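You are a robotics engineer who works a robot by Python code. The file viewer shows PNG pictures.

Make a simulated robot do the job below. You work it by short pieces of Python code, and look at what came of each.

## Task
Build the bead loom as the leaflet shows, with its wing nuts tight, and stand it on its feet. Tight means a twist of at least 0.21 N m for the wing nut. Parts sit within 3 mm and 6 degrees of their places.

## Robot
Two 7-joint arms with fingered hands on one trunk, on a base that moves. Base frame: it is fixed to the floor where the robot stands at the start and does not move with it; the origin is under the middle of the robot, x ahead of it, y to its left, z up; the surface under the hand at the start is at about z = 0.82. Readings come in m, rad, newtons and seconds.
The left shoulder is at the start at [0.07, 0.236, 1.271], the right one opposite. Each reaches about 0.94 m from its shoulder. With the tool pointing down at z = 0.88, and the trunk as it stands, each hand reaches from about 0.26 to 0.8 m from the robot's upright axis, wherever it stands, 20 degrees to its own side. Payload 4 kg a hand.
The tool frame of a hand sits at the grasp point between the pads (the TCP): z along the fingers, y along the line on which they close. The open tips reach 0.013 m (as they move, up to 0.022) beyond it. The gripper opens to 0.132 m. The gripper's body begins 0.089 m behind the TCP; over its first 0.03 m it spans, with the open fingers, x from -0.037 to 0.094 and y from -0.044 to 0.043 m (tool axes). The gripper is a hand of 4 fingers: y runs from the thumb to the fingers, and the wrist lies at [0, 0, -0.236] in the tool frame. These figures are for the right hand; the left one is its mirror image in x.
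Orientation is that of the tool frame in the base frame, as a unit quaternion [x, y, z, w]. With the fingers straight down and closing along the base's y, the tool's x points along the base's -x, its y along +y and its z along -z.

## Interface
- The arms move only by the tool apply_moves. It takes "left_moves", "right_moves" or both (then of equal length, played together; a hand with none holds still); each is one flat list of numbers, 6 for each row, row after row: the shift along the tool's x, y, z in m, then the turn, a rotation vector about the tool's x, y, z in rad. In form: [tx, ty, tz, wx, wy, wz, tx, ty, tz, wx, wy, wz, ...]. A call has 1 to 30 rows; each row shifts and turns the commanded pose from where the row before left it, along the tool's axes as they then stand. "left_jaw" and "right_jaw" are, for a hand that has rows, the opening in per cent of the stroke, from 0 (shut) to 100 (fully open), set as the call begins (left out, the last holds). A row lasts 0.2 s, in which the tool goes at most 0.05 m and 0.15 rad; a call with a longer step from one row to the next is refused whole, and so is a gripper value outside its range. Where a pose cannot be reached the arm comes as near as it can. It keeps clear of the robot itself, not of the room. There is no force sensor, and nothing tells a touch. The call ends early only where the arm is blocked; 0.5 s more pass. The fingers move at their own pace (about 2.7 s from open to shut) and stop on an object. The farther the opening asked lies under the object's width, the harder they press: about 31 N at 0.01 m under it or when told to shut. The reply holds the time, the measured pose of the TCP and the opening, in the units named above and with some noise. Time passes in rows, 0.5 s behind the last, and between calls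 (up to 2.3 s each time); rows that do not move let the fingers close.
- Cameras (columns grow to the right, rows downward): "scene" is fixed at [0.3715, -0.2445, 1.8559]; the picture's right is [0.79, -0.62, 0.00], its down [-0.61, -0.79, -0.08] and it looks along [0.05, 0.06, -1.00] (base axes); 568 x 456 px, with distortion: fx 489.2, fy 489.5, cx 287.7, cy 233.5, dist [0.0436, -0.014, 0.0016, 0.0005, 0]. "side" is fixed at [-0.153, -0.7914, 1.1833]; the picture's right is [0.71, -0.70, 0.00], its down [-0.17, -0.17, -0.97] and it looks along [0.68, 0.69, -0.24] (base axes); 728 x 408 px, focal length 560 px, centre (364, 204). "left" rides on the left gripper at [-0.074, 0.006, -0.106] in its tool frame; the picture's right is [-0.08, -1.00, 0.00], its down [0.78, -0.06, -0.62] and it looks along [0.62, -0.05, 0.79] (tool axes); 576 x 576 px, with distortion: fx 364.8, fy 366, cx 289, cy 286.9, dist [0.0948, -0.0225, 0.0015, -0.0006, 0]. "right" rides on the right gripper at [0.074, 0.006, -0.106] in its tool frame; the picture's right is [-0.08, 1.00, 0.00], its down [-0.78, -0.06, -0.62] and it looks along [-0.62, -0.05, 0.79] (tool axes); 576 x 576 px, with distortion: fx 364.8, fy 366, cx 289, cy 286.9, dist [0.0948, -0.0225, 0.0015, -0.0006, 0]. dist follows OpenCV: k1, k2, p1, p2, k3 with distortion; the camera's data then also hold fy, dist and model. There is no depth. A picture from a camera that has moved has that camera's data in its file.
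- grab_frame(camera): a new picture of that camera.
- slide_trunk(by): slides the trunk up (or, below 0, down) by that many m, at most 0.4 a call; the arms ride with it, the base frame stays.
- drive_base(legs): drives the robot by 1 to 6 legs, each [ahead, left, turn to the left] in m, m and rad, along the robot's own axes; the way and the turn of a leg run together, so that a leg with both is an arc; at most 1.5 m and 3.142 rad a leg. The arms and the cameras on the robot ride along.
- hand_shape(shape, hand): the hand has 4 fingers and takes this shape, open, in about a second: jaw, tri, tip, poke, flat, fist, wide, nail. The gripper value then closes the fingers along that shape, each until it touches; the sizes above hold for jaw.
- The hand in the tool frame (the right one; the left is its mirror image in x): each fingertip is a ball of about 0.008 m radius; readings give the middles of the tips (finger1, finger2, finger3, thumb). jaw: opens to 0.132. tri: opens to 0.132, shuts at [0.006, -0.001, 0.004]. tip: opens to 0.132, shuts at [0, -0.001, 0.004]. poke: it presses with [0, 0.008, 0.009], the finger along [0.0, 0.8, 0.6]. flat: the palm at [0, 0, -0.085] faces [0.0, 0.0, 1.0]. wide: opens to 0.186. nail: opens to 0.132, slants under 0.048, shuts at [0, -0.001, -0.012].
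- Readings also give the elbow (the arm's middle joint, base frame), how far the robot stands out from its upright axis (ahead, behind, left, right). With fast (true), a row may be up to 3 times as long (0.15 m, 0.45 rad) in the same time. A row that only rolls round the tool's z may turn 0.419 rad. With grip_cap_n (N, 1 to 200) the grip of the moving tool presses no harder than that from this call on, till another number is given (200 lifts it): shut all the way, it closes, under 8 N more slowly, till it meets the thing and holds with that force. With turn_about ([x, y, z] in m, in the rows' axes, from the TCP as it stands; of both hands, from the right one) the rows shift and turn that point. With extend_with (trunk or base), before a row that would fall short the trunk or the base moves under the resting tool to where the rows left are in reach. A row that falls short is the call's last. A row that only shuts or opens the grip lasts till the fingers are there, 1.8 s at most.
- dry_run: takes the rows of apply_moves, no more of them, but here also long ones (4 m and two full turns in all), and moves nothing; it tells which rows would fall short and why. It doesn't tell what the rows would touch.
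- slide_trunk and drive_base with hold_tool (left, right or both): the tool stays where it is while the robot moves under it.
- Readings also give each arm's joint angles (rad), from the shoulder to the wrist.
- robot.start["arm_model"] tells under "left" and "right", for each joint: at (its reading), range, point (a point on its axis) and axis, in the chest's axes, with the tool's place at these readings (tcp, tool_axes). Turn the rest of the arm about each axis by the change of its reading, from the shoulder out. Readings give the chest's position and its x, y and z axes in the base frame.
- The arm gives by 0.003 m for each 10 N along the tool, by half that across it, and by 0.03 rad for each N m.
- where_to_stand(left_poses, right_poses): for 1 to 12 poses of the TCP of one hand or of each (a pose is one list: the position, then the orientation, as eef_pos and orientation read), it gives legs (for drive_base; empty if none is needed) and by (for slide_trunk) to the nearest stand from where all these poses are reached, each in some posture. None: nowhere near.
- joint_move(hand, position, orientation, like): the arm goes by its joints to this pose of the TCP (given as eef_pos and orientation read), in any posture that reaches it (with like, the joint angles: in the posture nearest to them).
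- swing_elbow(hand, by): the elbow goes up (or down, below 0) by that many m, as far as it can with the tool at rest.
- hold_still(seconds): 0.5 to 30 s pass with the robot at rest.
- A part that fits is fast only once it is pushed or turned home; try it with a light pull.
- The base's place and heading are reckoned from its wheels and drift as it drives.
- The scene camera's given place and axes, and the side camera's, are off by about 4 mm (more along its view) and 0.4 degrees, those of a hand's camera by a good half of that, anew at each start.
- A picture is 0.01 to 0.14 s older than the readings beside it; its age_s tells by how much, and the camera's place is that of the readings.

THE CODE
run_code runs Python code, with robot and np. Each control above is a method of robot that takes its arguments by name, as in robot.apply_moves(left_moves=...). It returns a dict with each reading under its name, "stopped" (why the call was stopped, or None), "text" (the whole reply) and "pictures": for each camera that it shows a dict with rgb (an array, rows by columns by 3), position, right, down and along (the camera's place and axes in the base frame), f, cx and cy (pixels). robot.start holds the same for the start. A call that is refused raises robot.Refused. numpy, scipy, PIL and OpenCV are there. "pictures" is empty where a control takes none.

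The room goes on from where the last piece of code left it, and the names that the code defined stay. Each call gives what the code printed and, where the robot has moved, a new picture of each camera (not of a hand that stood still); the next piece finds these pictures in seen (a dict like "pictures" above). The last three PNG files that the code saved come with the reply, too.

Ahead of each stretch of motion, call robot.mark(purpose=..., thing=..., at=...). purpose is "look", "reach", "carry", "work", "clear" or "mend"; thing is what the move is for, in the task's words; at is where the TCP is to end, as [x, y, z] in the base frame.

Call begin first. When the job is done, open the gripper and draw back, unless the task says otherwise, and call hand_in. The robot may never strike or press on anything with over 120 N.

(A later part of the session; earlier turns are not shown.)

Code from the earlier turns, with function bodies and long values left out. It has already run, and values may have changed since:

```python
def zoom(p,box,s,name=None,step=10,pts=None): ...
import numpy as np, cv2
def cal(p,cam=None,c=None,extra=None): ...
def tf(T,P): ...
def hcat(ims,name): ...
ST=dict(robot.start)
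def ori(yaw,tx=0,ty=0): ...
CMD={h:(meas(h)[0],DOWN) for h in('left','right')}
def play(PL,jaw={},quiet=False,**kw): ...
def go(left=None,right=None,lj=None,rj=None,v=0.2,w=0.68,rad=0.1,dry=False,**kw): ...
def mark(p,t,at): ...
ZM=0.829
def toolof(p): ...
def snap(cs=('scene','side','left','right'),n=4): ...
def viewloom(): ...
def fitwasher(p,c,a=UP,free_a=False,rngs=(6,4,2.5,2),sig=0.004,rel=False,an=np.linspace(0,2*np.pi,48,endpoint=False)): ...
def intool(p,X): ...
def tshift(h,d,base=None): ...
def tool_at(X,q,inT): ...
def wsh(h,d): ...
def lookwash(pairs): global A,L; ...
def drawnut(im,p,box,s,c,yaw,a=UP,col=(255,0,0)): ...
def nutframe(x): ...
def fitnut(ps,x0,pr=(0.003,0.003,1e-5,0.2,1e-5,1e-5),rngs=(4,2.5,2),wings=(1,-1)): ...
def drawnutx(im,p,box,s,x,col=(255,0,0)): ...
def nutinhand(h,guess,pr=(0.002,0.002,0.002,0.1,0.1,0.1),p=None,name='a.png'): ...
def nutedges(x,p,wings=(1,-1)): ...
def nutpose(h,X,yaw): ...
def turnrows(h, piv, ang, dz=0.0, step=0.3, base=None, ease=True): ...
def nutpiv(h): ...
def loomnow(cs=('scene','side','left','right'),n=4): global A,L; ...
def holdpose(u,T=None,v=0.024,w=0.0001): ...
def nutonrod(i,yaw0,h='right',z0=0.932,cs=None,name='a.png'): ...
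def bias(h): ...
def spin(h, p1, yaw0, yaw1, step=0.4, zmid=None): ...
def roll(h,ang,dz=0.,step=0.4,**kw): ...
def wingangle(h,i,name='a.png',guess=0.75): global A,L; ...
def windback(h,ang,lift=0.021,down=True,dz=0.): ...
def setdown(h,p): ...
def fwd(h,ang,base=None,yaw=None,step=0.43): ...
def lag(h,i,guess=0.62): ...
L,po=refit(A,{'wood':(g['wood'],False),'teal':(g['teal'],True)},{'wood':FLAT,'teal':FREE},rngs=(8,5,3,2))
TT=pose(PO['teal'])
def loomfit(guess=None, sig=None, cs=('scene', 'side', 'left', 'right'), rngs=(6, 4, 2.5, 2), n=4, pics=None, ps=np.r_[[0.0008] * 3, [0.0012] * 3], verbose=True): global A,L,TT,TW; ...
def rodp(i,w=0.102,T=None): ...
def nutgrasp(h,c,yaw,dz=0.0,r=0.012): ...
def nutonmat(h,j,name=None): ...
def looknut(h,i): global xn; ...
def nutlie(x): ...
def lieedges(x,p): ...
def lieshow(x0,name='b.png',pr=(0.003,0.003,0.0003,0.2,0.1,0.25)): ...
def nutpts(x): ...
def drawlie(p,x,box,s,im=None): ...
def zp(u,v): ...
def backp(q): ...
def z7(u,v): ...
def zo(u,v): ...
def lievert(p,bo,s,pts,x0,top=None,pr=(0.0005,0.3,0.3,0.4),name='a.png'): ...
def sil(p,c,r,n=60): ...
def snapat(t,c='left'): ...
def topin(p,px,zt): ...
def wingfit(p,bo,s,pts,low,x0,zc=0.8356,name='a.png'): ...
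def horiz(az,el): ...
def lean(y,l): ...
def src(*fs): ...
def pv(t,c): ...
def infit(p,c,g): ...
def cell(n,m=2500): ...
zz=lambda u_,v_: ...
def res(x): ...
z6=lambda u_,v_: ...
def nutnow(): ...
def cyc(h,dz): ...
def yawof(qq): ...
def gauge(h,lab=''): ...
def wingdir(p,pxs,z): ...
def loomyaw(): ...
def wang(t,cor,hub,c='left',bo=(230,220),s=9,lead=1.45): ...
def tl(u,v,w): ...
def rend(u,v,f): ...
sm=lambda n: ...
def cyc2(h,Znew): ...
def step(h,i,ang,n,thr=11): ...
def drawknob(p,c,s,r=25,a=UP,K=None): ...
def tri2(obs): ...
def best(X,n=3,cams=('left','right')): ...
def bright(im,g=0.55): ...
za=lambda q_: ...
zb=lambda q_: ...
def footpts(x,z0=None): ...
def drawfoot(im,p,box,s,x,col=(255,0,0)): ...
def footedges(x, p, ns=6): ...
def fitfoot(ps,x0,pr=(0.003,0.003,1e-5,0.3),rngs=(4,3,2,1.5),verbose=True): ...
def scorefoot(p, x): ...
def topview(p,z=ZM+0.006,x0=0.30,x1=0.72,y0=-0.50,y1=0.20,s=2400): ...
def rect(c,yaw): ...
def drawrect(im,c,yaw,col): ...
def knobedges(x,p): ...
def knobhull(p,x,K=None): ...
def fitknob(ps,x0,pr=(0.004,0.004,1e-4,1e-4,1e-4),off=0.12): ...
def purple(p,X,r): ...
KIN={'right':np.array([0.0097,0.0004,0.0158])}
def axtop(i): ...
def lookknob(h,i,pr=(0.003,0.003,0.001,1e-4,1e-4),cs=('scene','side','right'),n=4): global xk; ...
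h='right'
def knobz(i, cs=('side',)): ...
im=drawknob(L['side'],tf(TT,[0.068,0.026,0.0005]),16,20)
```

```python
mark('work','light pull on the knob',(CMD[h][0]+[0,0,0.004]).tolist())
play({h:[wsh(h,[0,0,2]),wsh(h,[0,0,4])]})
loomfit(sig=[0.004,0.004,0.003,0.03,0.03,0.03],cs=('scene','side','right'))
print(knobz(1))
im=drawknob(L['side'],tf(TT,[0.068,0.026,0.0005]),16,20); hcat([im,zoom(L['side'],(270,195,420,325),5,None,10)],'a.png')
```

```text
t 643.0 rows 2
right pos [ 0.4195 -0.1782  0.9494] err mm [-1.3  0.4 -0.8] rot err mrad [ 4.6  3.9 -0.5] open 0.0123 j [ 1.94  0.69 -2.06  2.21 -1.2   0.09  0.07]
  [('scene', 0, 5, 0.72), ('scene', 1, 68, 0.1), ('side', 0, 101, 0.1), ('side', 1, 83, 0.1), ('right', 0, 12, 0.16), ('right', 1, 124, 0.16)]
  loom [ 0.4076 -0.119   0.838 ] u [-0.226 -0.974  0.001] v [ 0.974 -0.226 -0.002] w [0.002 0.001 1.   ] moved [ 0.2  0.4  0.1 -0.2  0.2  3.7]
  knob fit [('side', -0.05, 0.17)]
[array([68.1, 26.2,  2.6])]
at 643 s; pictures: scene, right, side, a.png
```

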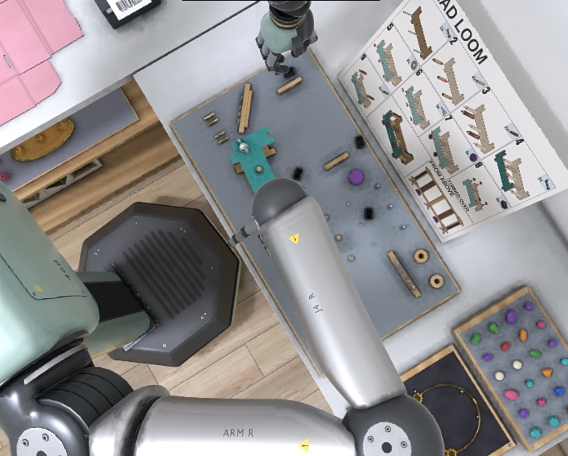

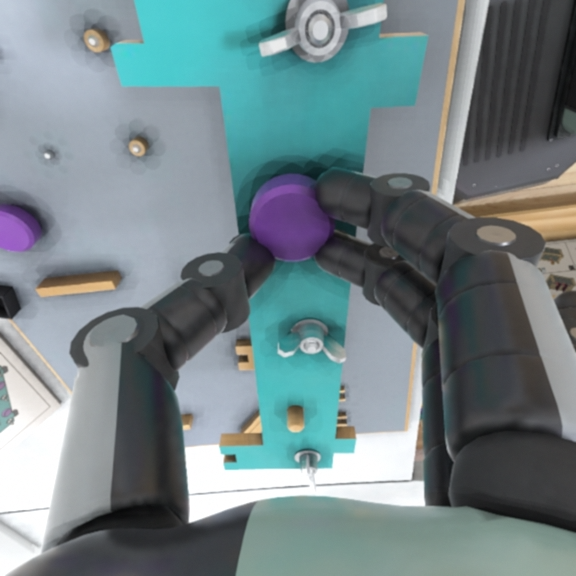

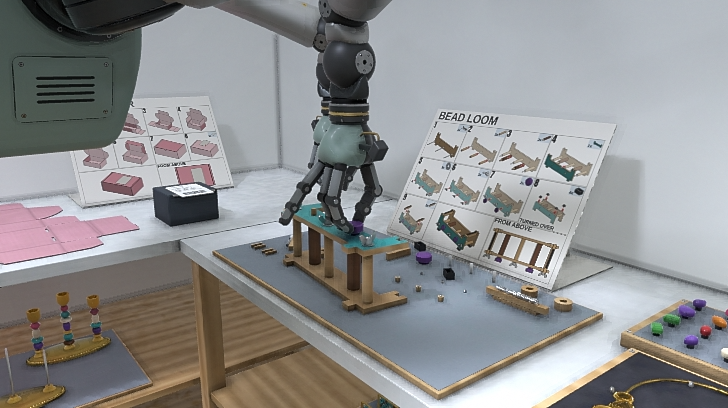

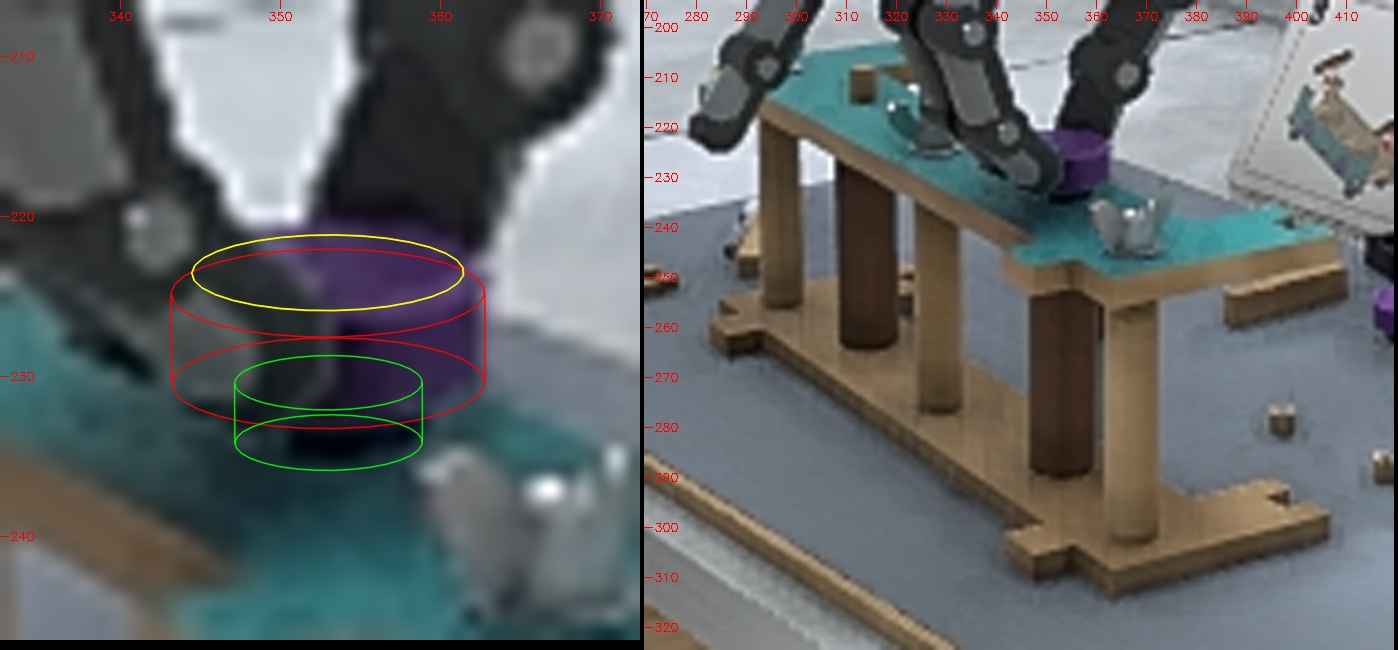

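```python
q=CMD[h][1]; kc=tf(TT,[0.068,0.026,0.0018+0.017]); bias=np.array([-0.0015,0.001,0.0003])
tcp=kc-q.apply([0.007,-0.001,0.0156])-bias+[0.001,-0.001,0]   # play of the arm as read
print(kc,tcp,CMD[h][0])
mark('work','press the knob home',(tcp+[0,0,-0.010]).tolist())
p0=CMD[h][0]
play({h:[((p0+tcp)/2+[0,0,0.003],q),(tcp+[0,0,0.004],q),(tcp+[0,0,0.004],q)]},{h:0.0},grip_cap_n=15)
A=snap(('side','right'),2); print(ST['right'] if 'right' in ST else ST.keys())
hcat([zoom(A['side'],(320,185,390,250),10,None,10),zoom(A['right'],(220,140,380,300),4,None,20)],'a.png')
```

```text
[ 0.4178 -0.1911  0.9456] [ 0.4205 -0.186   0.9609] [ 0.4208 -0.1786  0.9502]
t 644.1 rows 3
right pos [ 0.419  -0.1849  0.9645] err mm [-1.5  1.1 -0.4] rot err mrad [ 4.6  3.9 -0.5] open 0.0052 j [ 1.98  0.72 -2.04  2.22 -1.23  0.12  0.05]
dict_keys(['stopped', 'text', 't', 'left_eef_pos', 'left_orientation', 'left_opening', 'left_shape', 'left_fingertips', 'left_joint angles', 'left_elbow', 'right_eef_pos', 'right_orientation', 'right_opening', 'right_shape', 'right_fingertips', 'right_joint angles', 'right_elbow', 'trunk travel left (down, up)', 'robot x, y, heading', 'stands out', 'chest position', 'chest axes', 'pictures', 'arm_model', "left joints allow a turn about the tool's z of", "right joints allow a turn about the tool's z of"])
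at 644 s; pictures: scene, right, side, a.png
```

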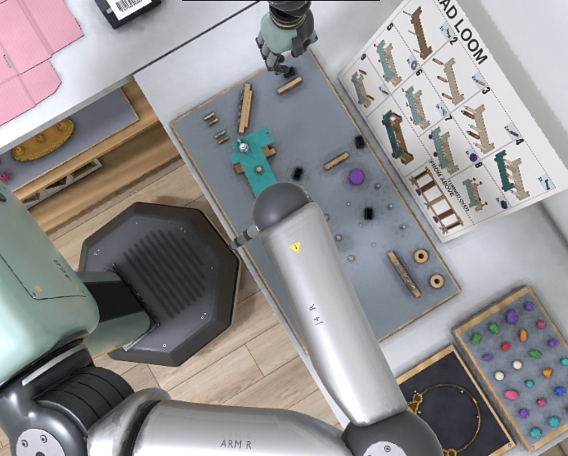

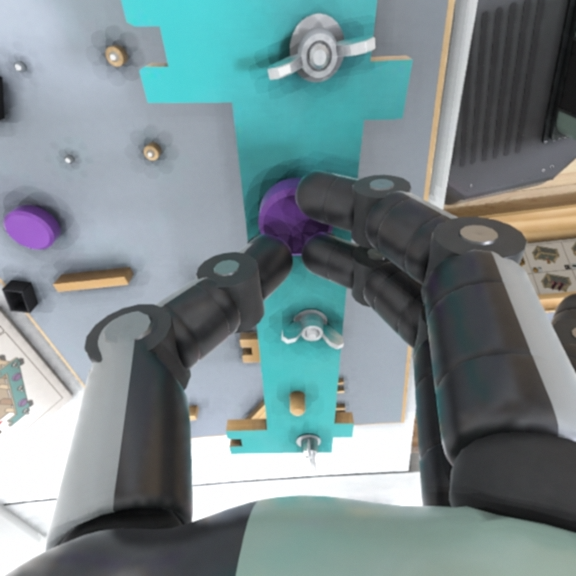

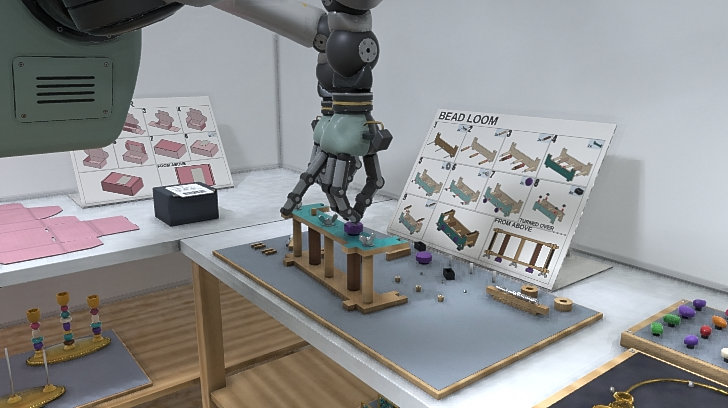

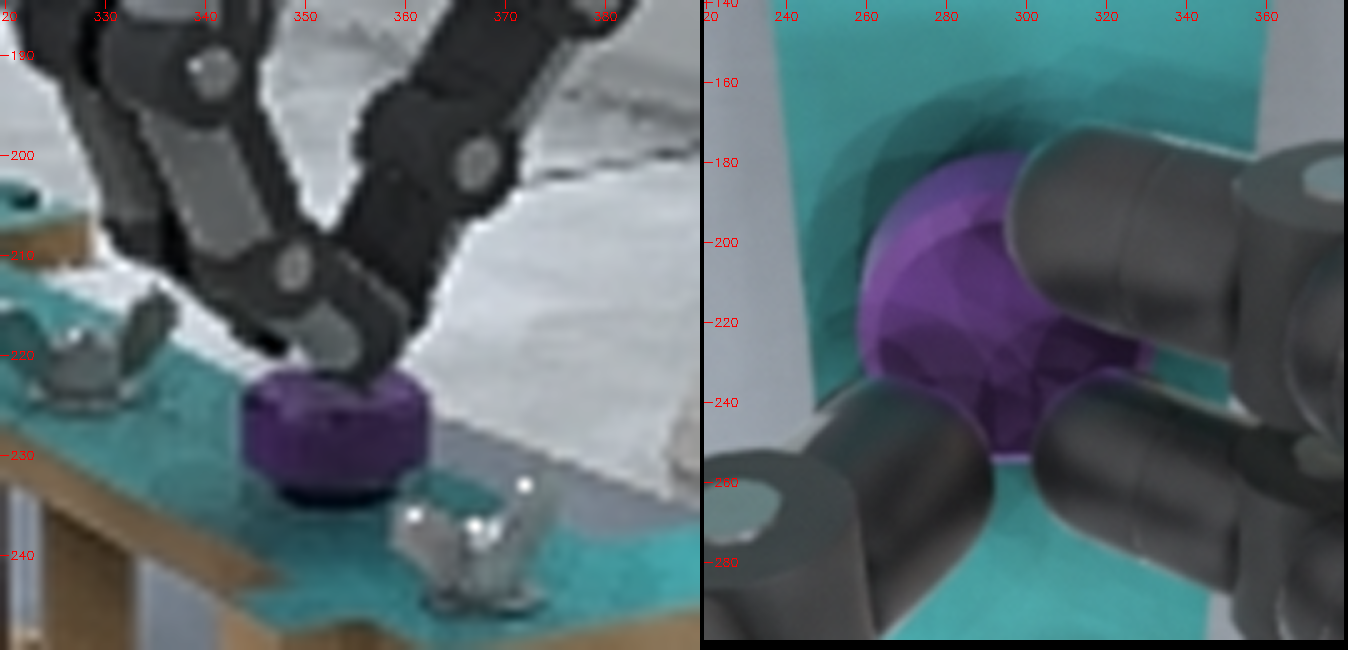

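```python
loomfit(sig=[0.004,0.004,0.0002,0.001,0.001,0.03],cs=('scene','side','right')); print('before',knobz(1),ST['right_fingertips'])
p0=CMD[h][0].copy()
play({h:[wsh(h,[0,0,-5]),wsh(h,[0,0,-10]),wsh(h,[0,0,-15])]},{h:0.0},grip_cap_n=30)
loomfit(sig=[0.004,0.004,0.0002,0.001,0.001,0.03],cs=('scene','side','right')); print('pressed',knobz(1))
hcat([zoom(A['side'],(320,185,390,250),10,None,10),zoom(A['right'],(220,140,380,300),4,None,20)],'a.png')
```

```text
[('scene', 0, 3, 0.17), ('scene', 1, 70, 0.1), ('side', 0, 102, 0.08), ('side', 1, 103, 0.12), ('right', 0, 14, 0.15), ('right', 1, 127, 0.13)]
  loom [ 0.4076 -0.1193  0.838 ] u [-0.224 -0.975  0.001] v [ 0.975 -0.224 -0.002] w [0.002 0.001 1.   ] moved [ 0.2  0.1  0.   0.  -0.   1.7]
  knob fit [('side', -0.74, 0.74)]
before [array([67.9, 26. ,  0.4])] [[0.0224, 0.0097, 0.0058], [-0.0004, 0.0106, 0.0049], [-0.0227, 0.1004, -0.0098], [-0.0001, -0.01, 0.003]]
t 645.2 rows 3
right pos [ 0.42   -0.186   0.9583] err mm [-0.5  0.   8.4] rot err mrad [4.3 1.  1. ] open 0.0002 j [ 1.96  0.71 -2.05  2.21 -1.22  0.1   0.05]
  [('scene', 0, 5, 1.95), ('scene', 1, 69, 0.11), ('side', 0, 102, 0.08), ('side', 1, 92, 0.13), ('right', 0, 14, 0.1), ('right', 1, 121, 0.14)]
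  loom [ 0.4076 -0.1193  0.838 ] u [-0.224 -0.974  0.001] v [ 0.974 -0.224 -0.002] w [0.002 0.001 1.   ] moved [ 0.  -0.   0.   0.1 -0.  -0.3]
  knob fit [('side', -0.49, 0.49)]
pressed [array([68.2, 26.6, -0.5])]
at 645 s; pictures: scene, right, side, a.png
```

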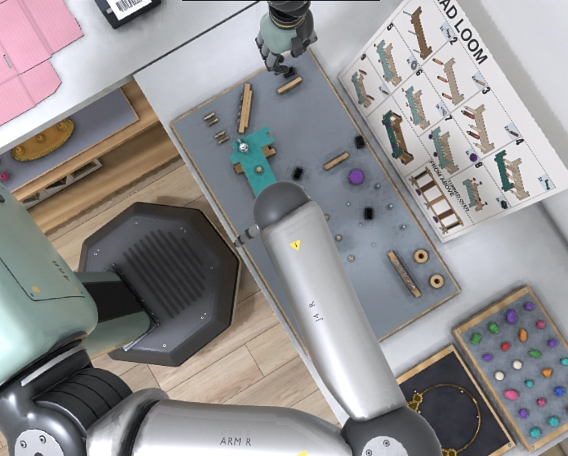

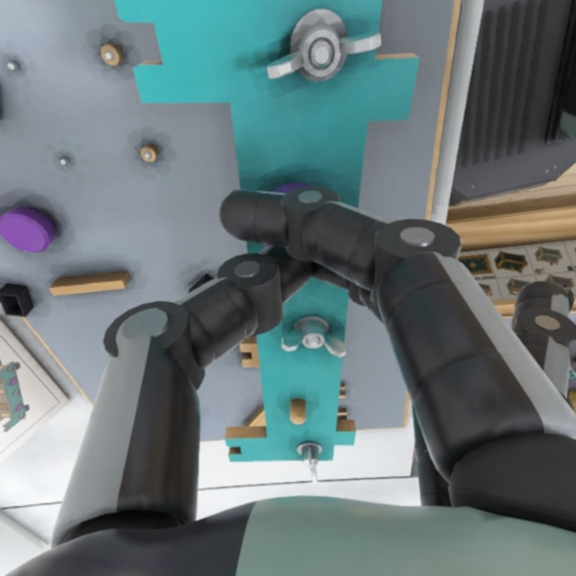

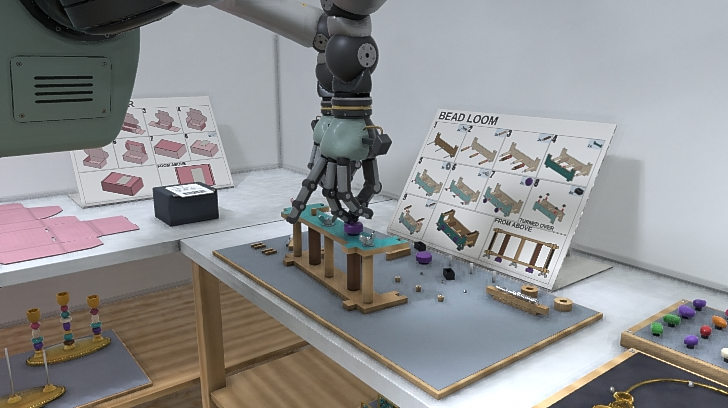

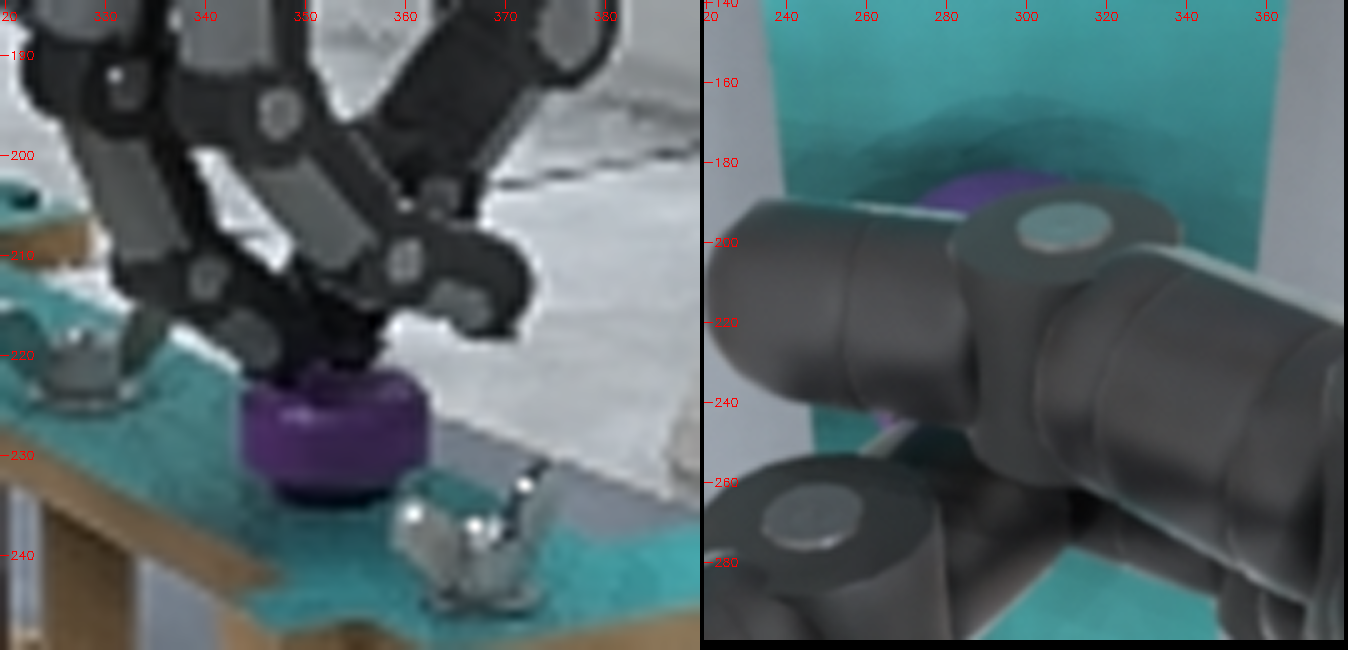

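```python
x=fitknob([L['right'],L['side'],L['scene']],np.r_[0.608,-0.177,ZM,0,0]); k2=x[:3]; print(k2)
q=ori(1.40); bias=np.array([-0.0015,0.001,0.0003])
tcp=k2-q.apply([0.0095,0.0004,0.0158])-bias; print(tcp)
p0=CMD[h][0]
wps=[(p0+[0,0,0.030],q),(np.r_[tcp[0]-0.02,tcp[1],0.985],q),(tcp+[0,0,0.035],q)]
go(right=wps,dry=True,rad=0.03)
```

```text
knob fit [('right', -0.17, 0.24), ('side', -0.13, 0.49), ('scene', 0.02, 0.09)]
[ 0.608  -0.1767  0.8288]
[ 0.6115 -0.1684  0.8443]
9 every row is in reach
right fingertips at the last pose, as now bent (base frame): [[0.62, -0.193, 0.883], [0.602, -0.166, 0.874], [0.525, -0.13, 0.88], [0.612, -0.168, 0.877]]
at 645 s; pictures: scene, side
```

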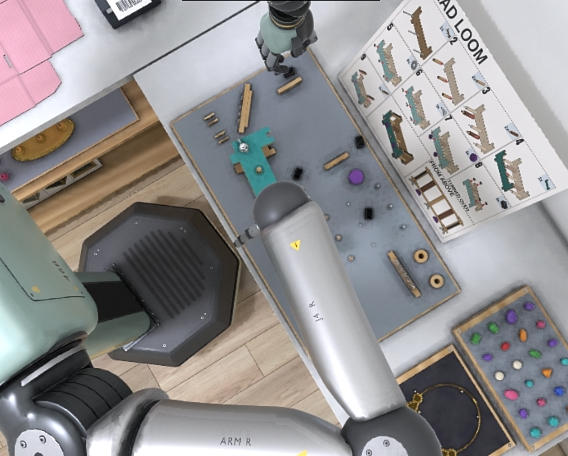

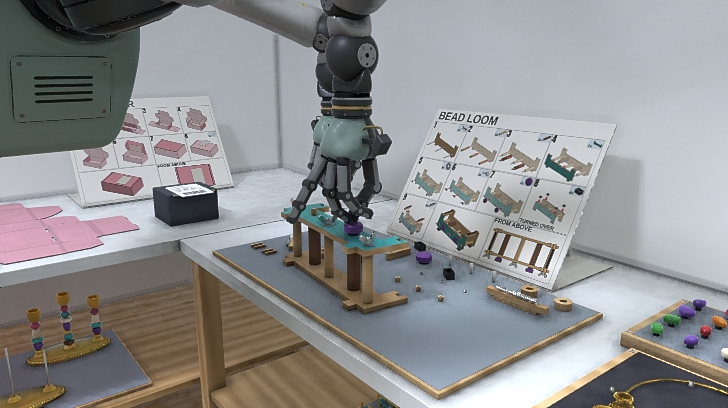

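```python
mark('reach','second knob',tcp.tolist())
go(right=wps,rj=0.042,rad=0.03,grip_cap_n=20)
loomfit(sig=[0.004,0.004,0.0002,0.001,0.001,0.03],cs=('scene','side')); print('K1',knobz(1))
A=snap(('scene','side','right'),3); p=cal(A['right'])
x=fitknob([p],np.r_[k2[:2],ZM,0,0]); T=toolof(A['right']); print(x[:3],'in tool',tf(np.linalg.inv(T),x[:3]).round(4),ST['right_fingertips'])
hcat([drawknob(p,x[:3],4,70),drawknob(A['side'],tf(TT,[0.068,0.026,0.0005]),16,20)],'a.png')
```

```text
t 647.6 rows 9
right pos [ 0.6098 -0.1659  0.8779] err mm [-1.7  2.5 -1.4] rot err mrad [4.6 3.9 2.3] open 0.0415 j [ 1.74  0.36 -2.16  1.35 -1.08  0.27 -0.39]
  [('scene', 0, 2, 0.11), ('scene', 1, 163, 0.1), ('side', 0, 99, 0.07), ('side', 1, 112, 0.11)]
  loom [ 0.4076 -0.1195  0.838 ] u [-0.224 -0.975  0.001] v [ 0.975 -0.224 -0.002] w [0.002 0.001 1.   ] moved [ 0.1  0.   0.   0.1 -0.   0.4]
  knob fit [('side', -0.36, 0.36)]
K1 [array([67.8, 25.8,  0.8])]
  knob fit [('right', -0.07, 0.25)]
[ 0.6075 -0.1752  0.829 ] in tool [0.0093 0.0008 0.0504] [[0.0232, 0.0296, 0.0057], [0.0004, 0.0288, 0.0047], [-0.0233, 0.1031, -0.0136], [0.0005, -0.0293, 0.004]]
at 648 s; pictures: scene, right, side, a.png
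```

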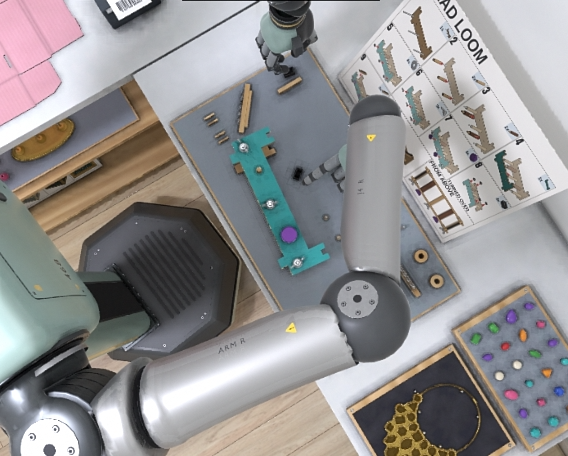

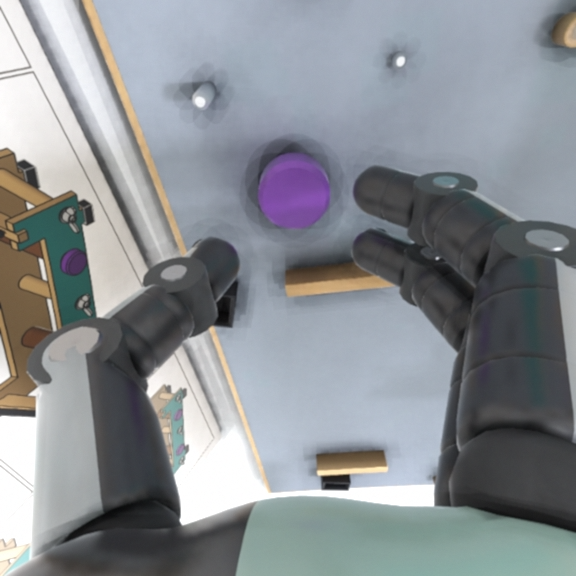

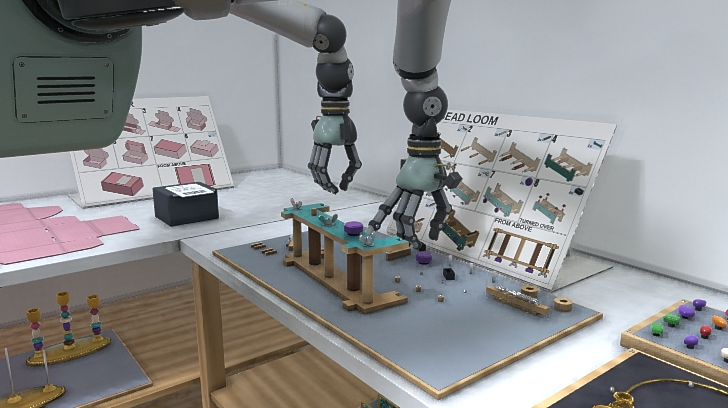

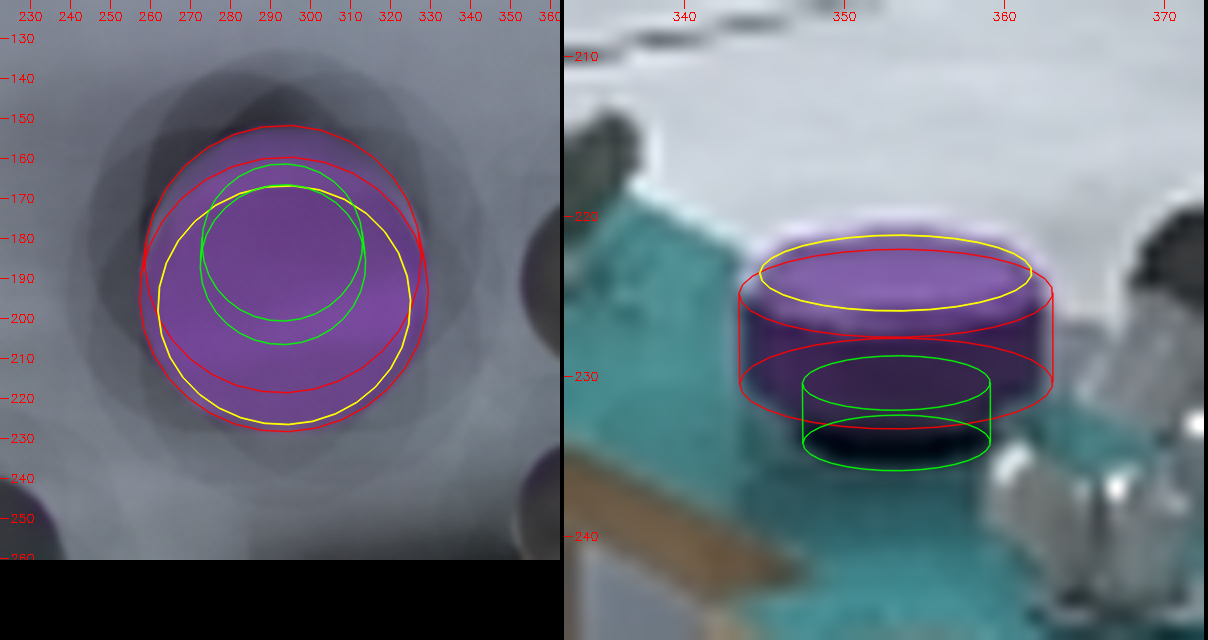

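```python
mark('reach','second knob',(CMD[h][0]+[0,0,-0.034]).tolist())
play({h:[wsh(h,[0,0,-20]),wsh(h,[0,0,-31]),wsh(h,[0,0,-34])]})
play({h:[CMD[h]]},{h:0.020},grip_cap_n=15)
A=snap(('side','right'),3); p=cal(A['right']); T=toolof(A['right'])
x=fitknob([p],np.r_[tf(T,KIN[h]),0,0]); print(x[:3],'in tool',tf(np.linalg.inv(T),x[:3]).round(4),ST['right_fingertips'])
hcat([drawknob(p,tf(T,KIN[h]),4,70),drawknob(A['side'],x[:3],16,20)],'a.png')
```

```text
t 648.4 rows 3
right pos [ 0.6093 -0.1662  0.8448] err mm [-2.2  2.2 -0.5] rot err mrad [ 4.6  3.9 -0.5] open 0.0415 j [ 1.68  0.34 -2.17  1.31 -1.04  0.24 -0.4 ]
t 649.9 rows 1
right pos [ 0.6095 -0.1663  0.8448] err mm [-2.   2.1 -0.5] rot err mrad [ 3.1  2.6 -0.5] open 0.0229 j [ 1.68  0.34 -2.17  1.31 -1.04  0.24 -0.4 ]
  knob fit [('right', -0.03, 0.17)]
[ 0.6055 -0.1759  0.8289] in tool [0.0101 0.0015 0.0158] [[0.0228, 0.0177, 0.0035], [0.0003, 0.0167, 0.0037], [-0.0234, 0.0923, -0.004], [0.0005, -0.0176, 0.0024]]
at 650 s; pictures: scene, right, side, a.png
```

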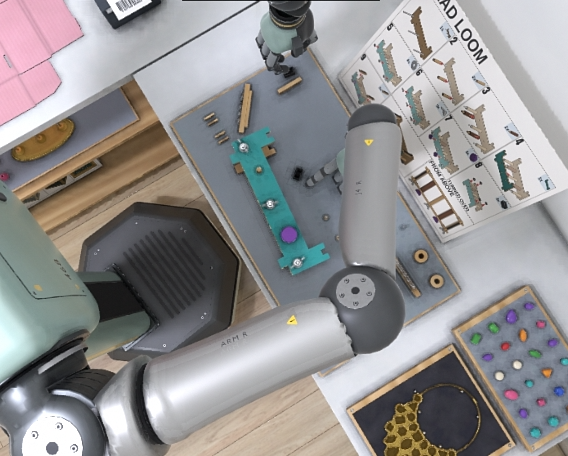

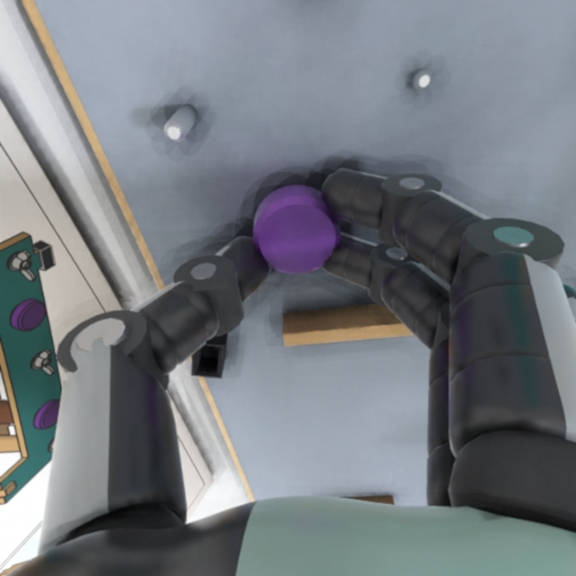

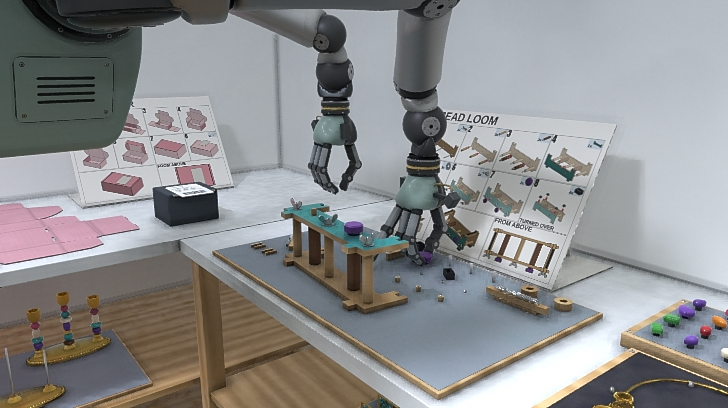

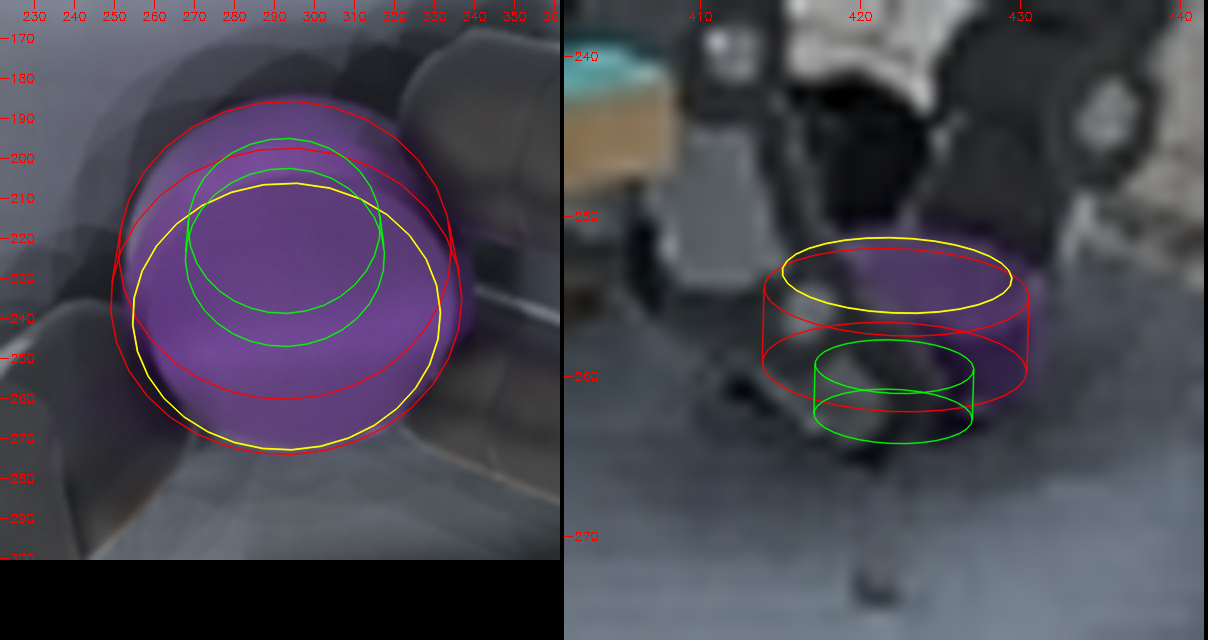

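```python
KIN[h]=np.array([0.0101,0.0015,0.0158])
q=CMD[h][1]; tgt=axtop(-1)+[0,0,0.0045]-q.apply(KIN[h])-np.array([-0.0013,0.0012,0.0]); print(tgt)
p0=CMD[h][0]
mark('carry','second knob',tgt.tolist())
wps=[(p0+[0,0,0.012],q,0.06),(np.r_[p0[0]-0.005,p0[1]+0.005,0.972],q),(np.r_[tgt[:2],0.978],q),(tgt,q,0.06)]
go(right=wps,v=0.15,rad=0.03)
d=lookknob(h,-1,pr=(0.003,0.003,0.0005,1e-4,1e-4))
```

```text
[ 0.4528 -0.0505  0.9593]
t 653.1 rows 14
right pos [ 0.4517 -0.0504  0.9587] err mm [-1.1  0.1 -0.6] rot err mrad [ 1.8  4.1 -0.5] open 0.0215 j [ 1.87  0.32 -1.92  1.95 -1.23  0.17  0.21]
  knob fit [('right', -0.18, 0.31), ('side', 0.11, 0.14)]
in tool [0.0105 0.0015 0.0169] to axle top mm [ 0.1 -2.4  3. ] by tool [ 0.2 -2.   4.1] loom [ 0.4075 -0.1195  0.838 ] w [0.002 0.    1.   ] z err -0.6 t 653.1
at 653 s; pictures: scene, right, side, a.png
```

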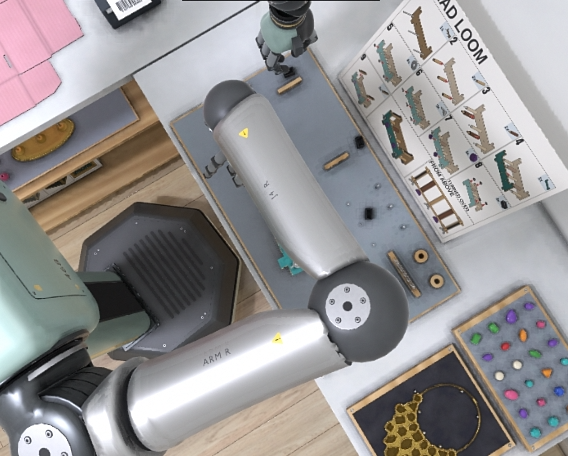

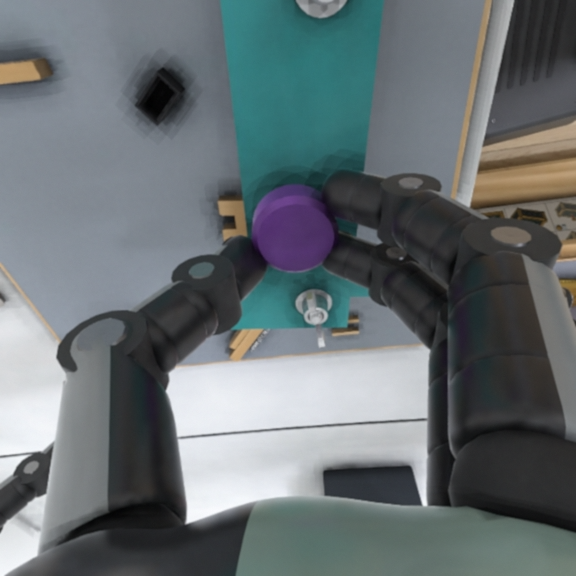

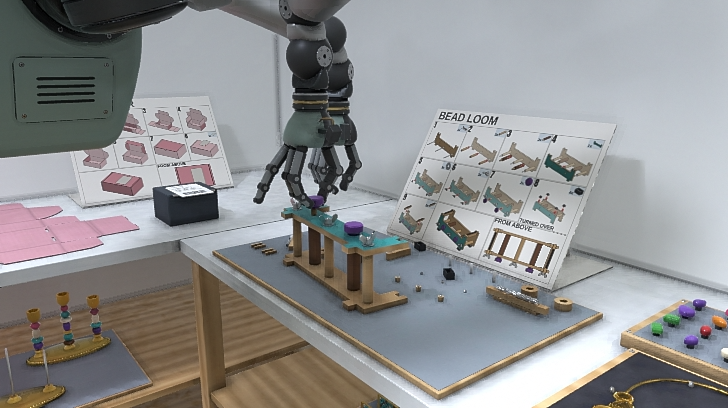

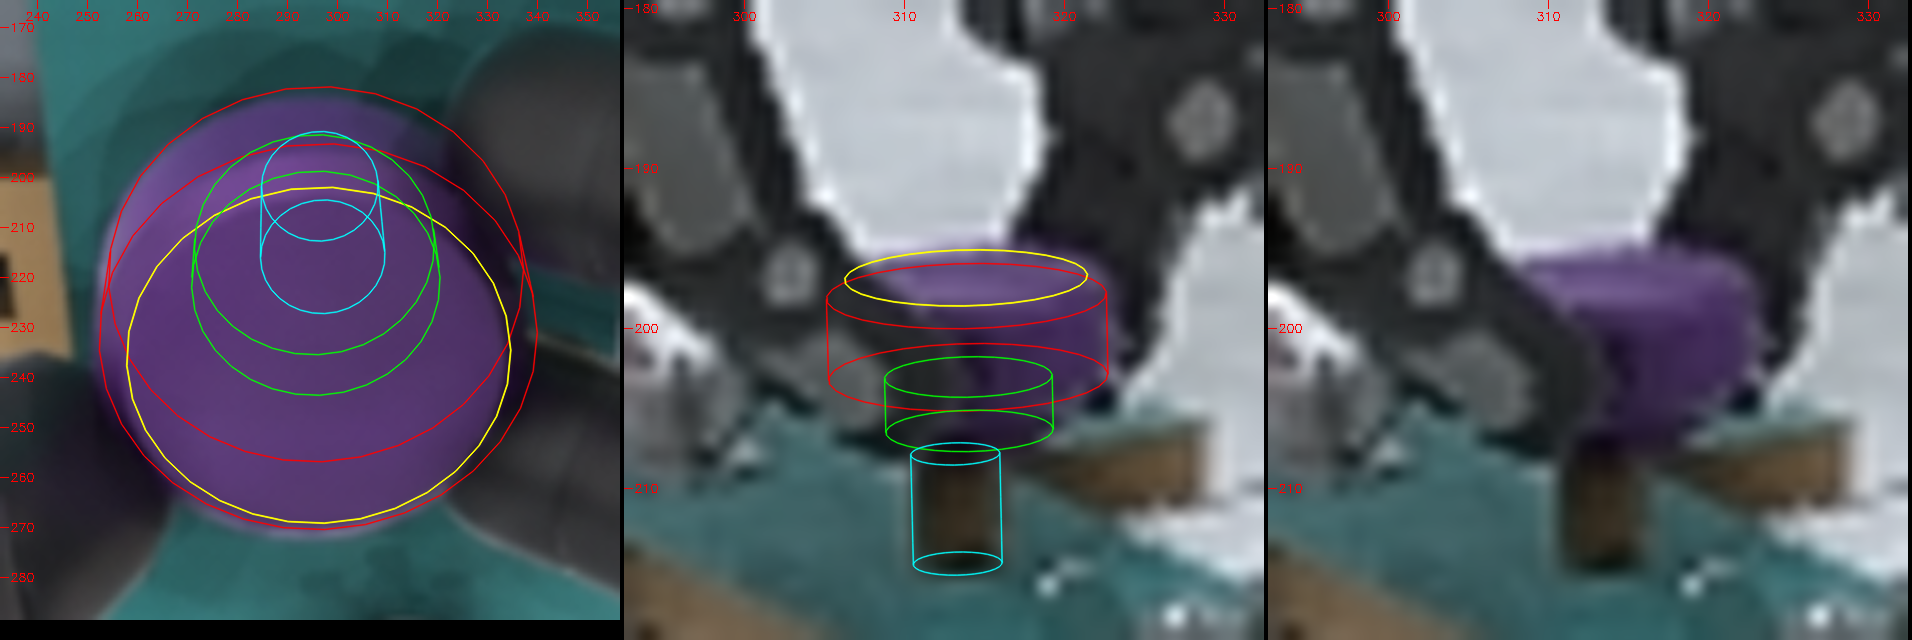

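```python
mark('work','second knob on the roller axle',(CMD[h][0]+[0,0.002,-0.009]).tolist())
a=wsh(h,[-0.2,2.0,-1.0]); b=(a[0]+[0,0,-0.004],a[1]); c=(a[0]+[0,0,-0.008],a[1])
play({h:[a,b,c]})
d=lookknob(h,-1,pr=(0.003,0.003,0.001,1e-4,1e-4))
```

```text
t 654.1 rows 3
right pos [ 0.4513 -0.048   0.9502] err mm [-1.3  0.5 -0.1] rot err mrad [ 3.1  2.6 -0.5] open 0.0215 j [ 1.85  0.31 -1.93  1.94 -1.22  0.15  0.21]
  knob fit [('right', -0.02, 0.1), ('side', -0.06, 0.12)]
in tool [0.0107 0.0009 0.0167] to axle top mm [ 0.4 -0.6 -5.9] by tool [-0.1  0.1 -5. ] loom [ 0.4075 -0.1195  0.838 ] w [0.001 0.    1.   ] z err -0.1 t 654.1
at 654 s; pictures: scene, right, side, a.png
```

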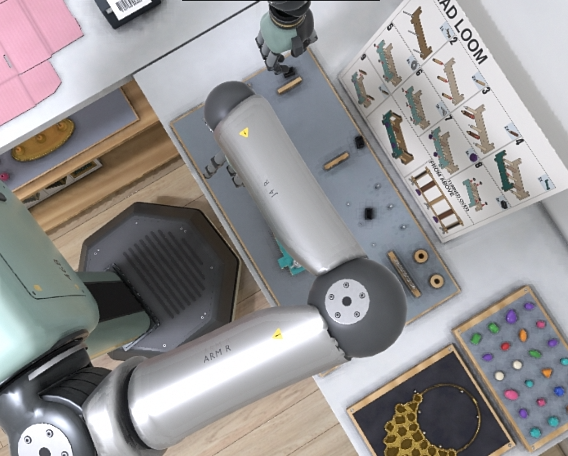

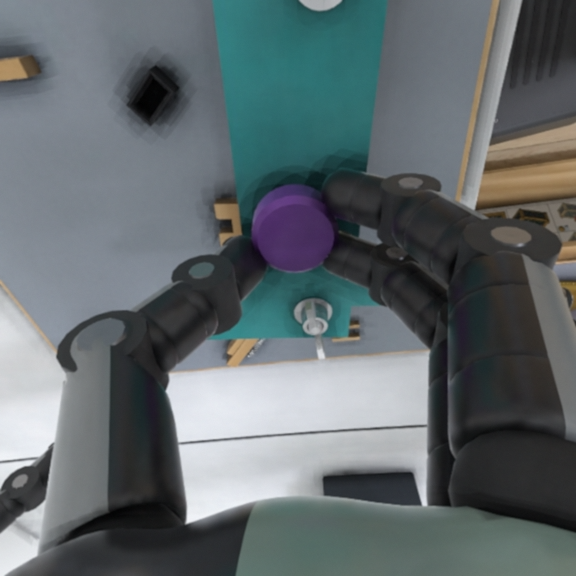

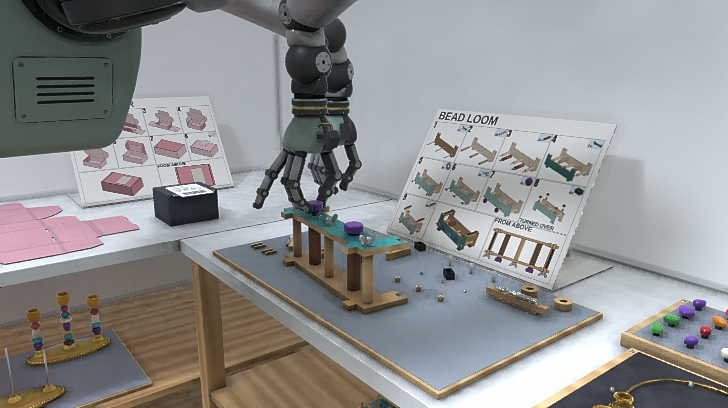

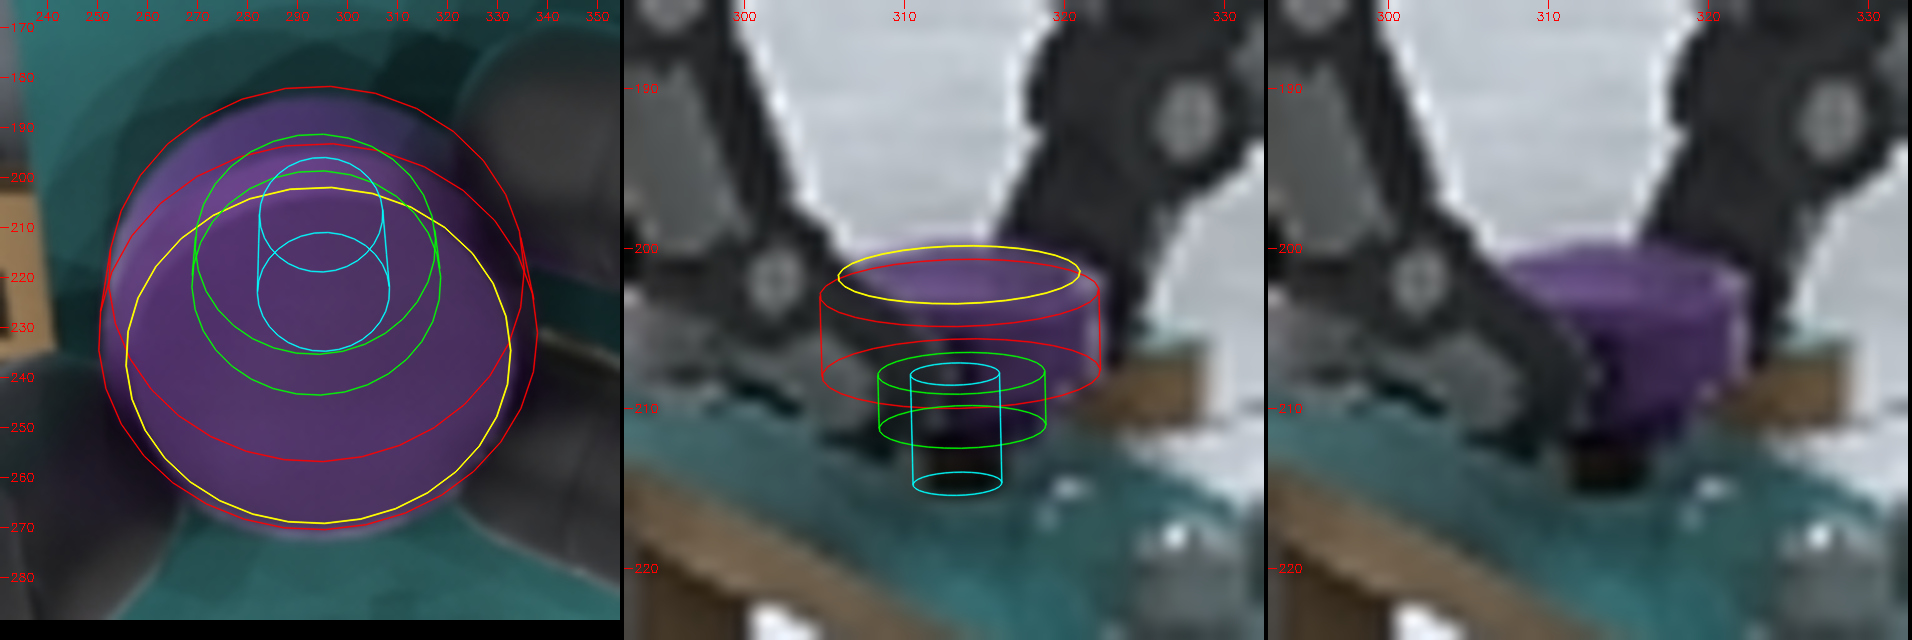

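```python
mark('work','press the second knob home',(CMD[h][0]+[0,0,-0.0115]).tolist())
play({h:[wsh(h,[0,0,-4]),wsh(h,[0,0,-8]),wsh(h,[0,0,-11.5])]})
d=lookknob(h,-1,pr=(0.001,0.001,0.003,1e-4,1e-4)); print(knobz(-1),ST['right_fingertips'])
```

```text
t 655.2 rows 3
right pos [ 0.4513 -0.0462  0.9413] err mm [-1.3  2.3  2.5] rot err mrad [4.3 1.  2.3] open 0.0199 j [ 1.83  0.31 -1.94  1.94 -1.21  0.13  0.21]
  knob fit [('right', -0.34, 0.44), ('side', 0.09, 0.13)]
in tool [0.0109 0.0024 0.0144] to axle top mm [ -1.7   0.2 -11. ] by tool [ -0.6   0.8 -12.3] loom [ 0.4076 -0.1195  0.8379] w [ 0.001 -0.     1.   ] z err 2.5 t 655.2
  knob fit [('side', 0.0, 0.07)]
[array([-67.8,  26.4,   1.3])] [[0.023, 0.0168, 0.0047], [0.0009, 0.0165, 0.005], [-0.0233, 0.0891, -0.0021], [0.0003, -0.0181, 0.0027]]
at 656 s; pictures: scene, right, side, a.png
```

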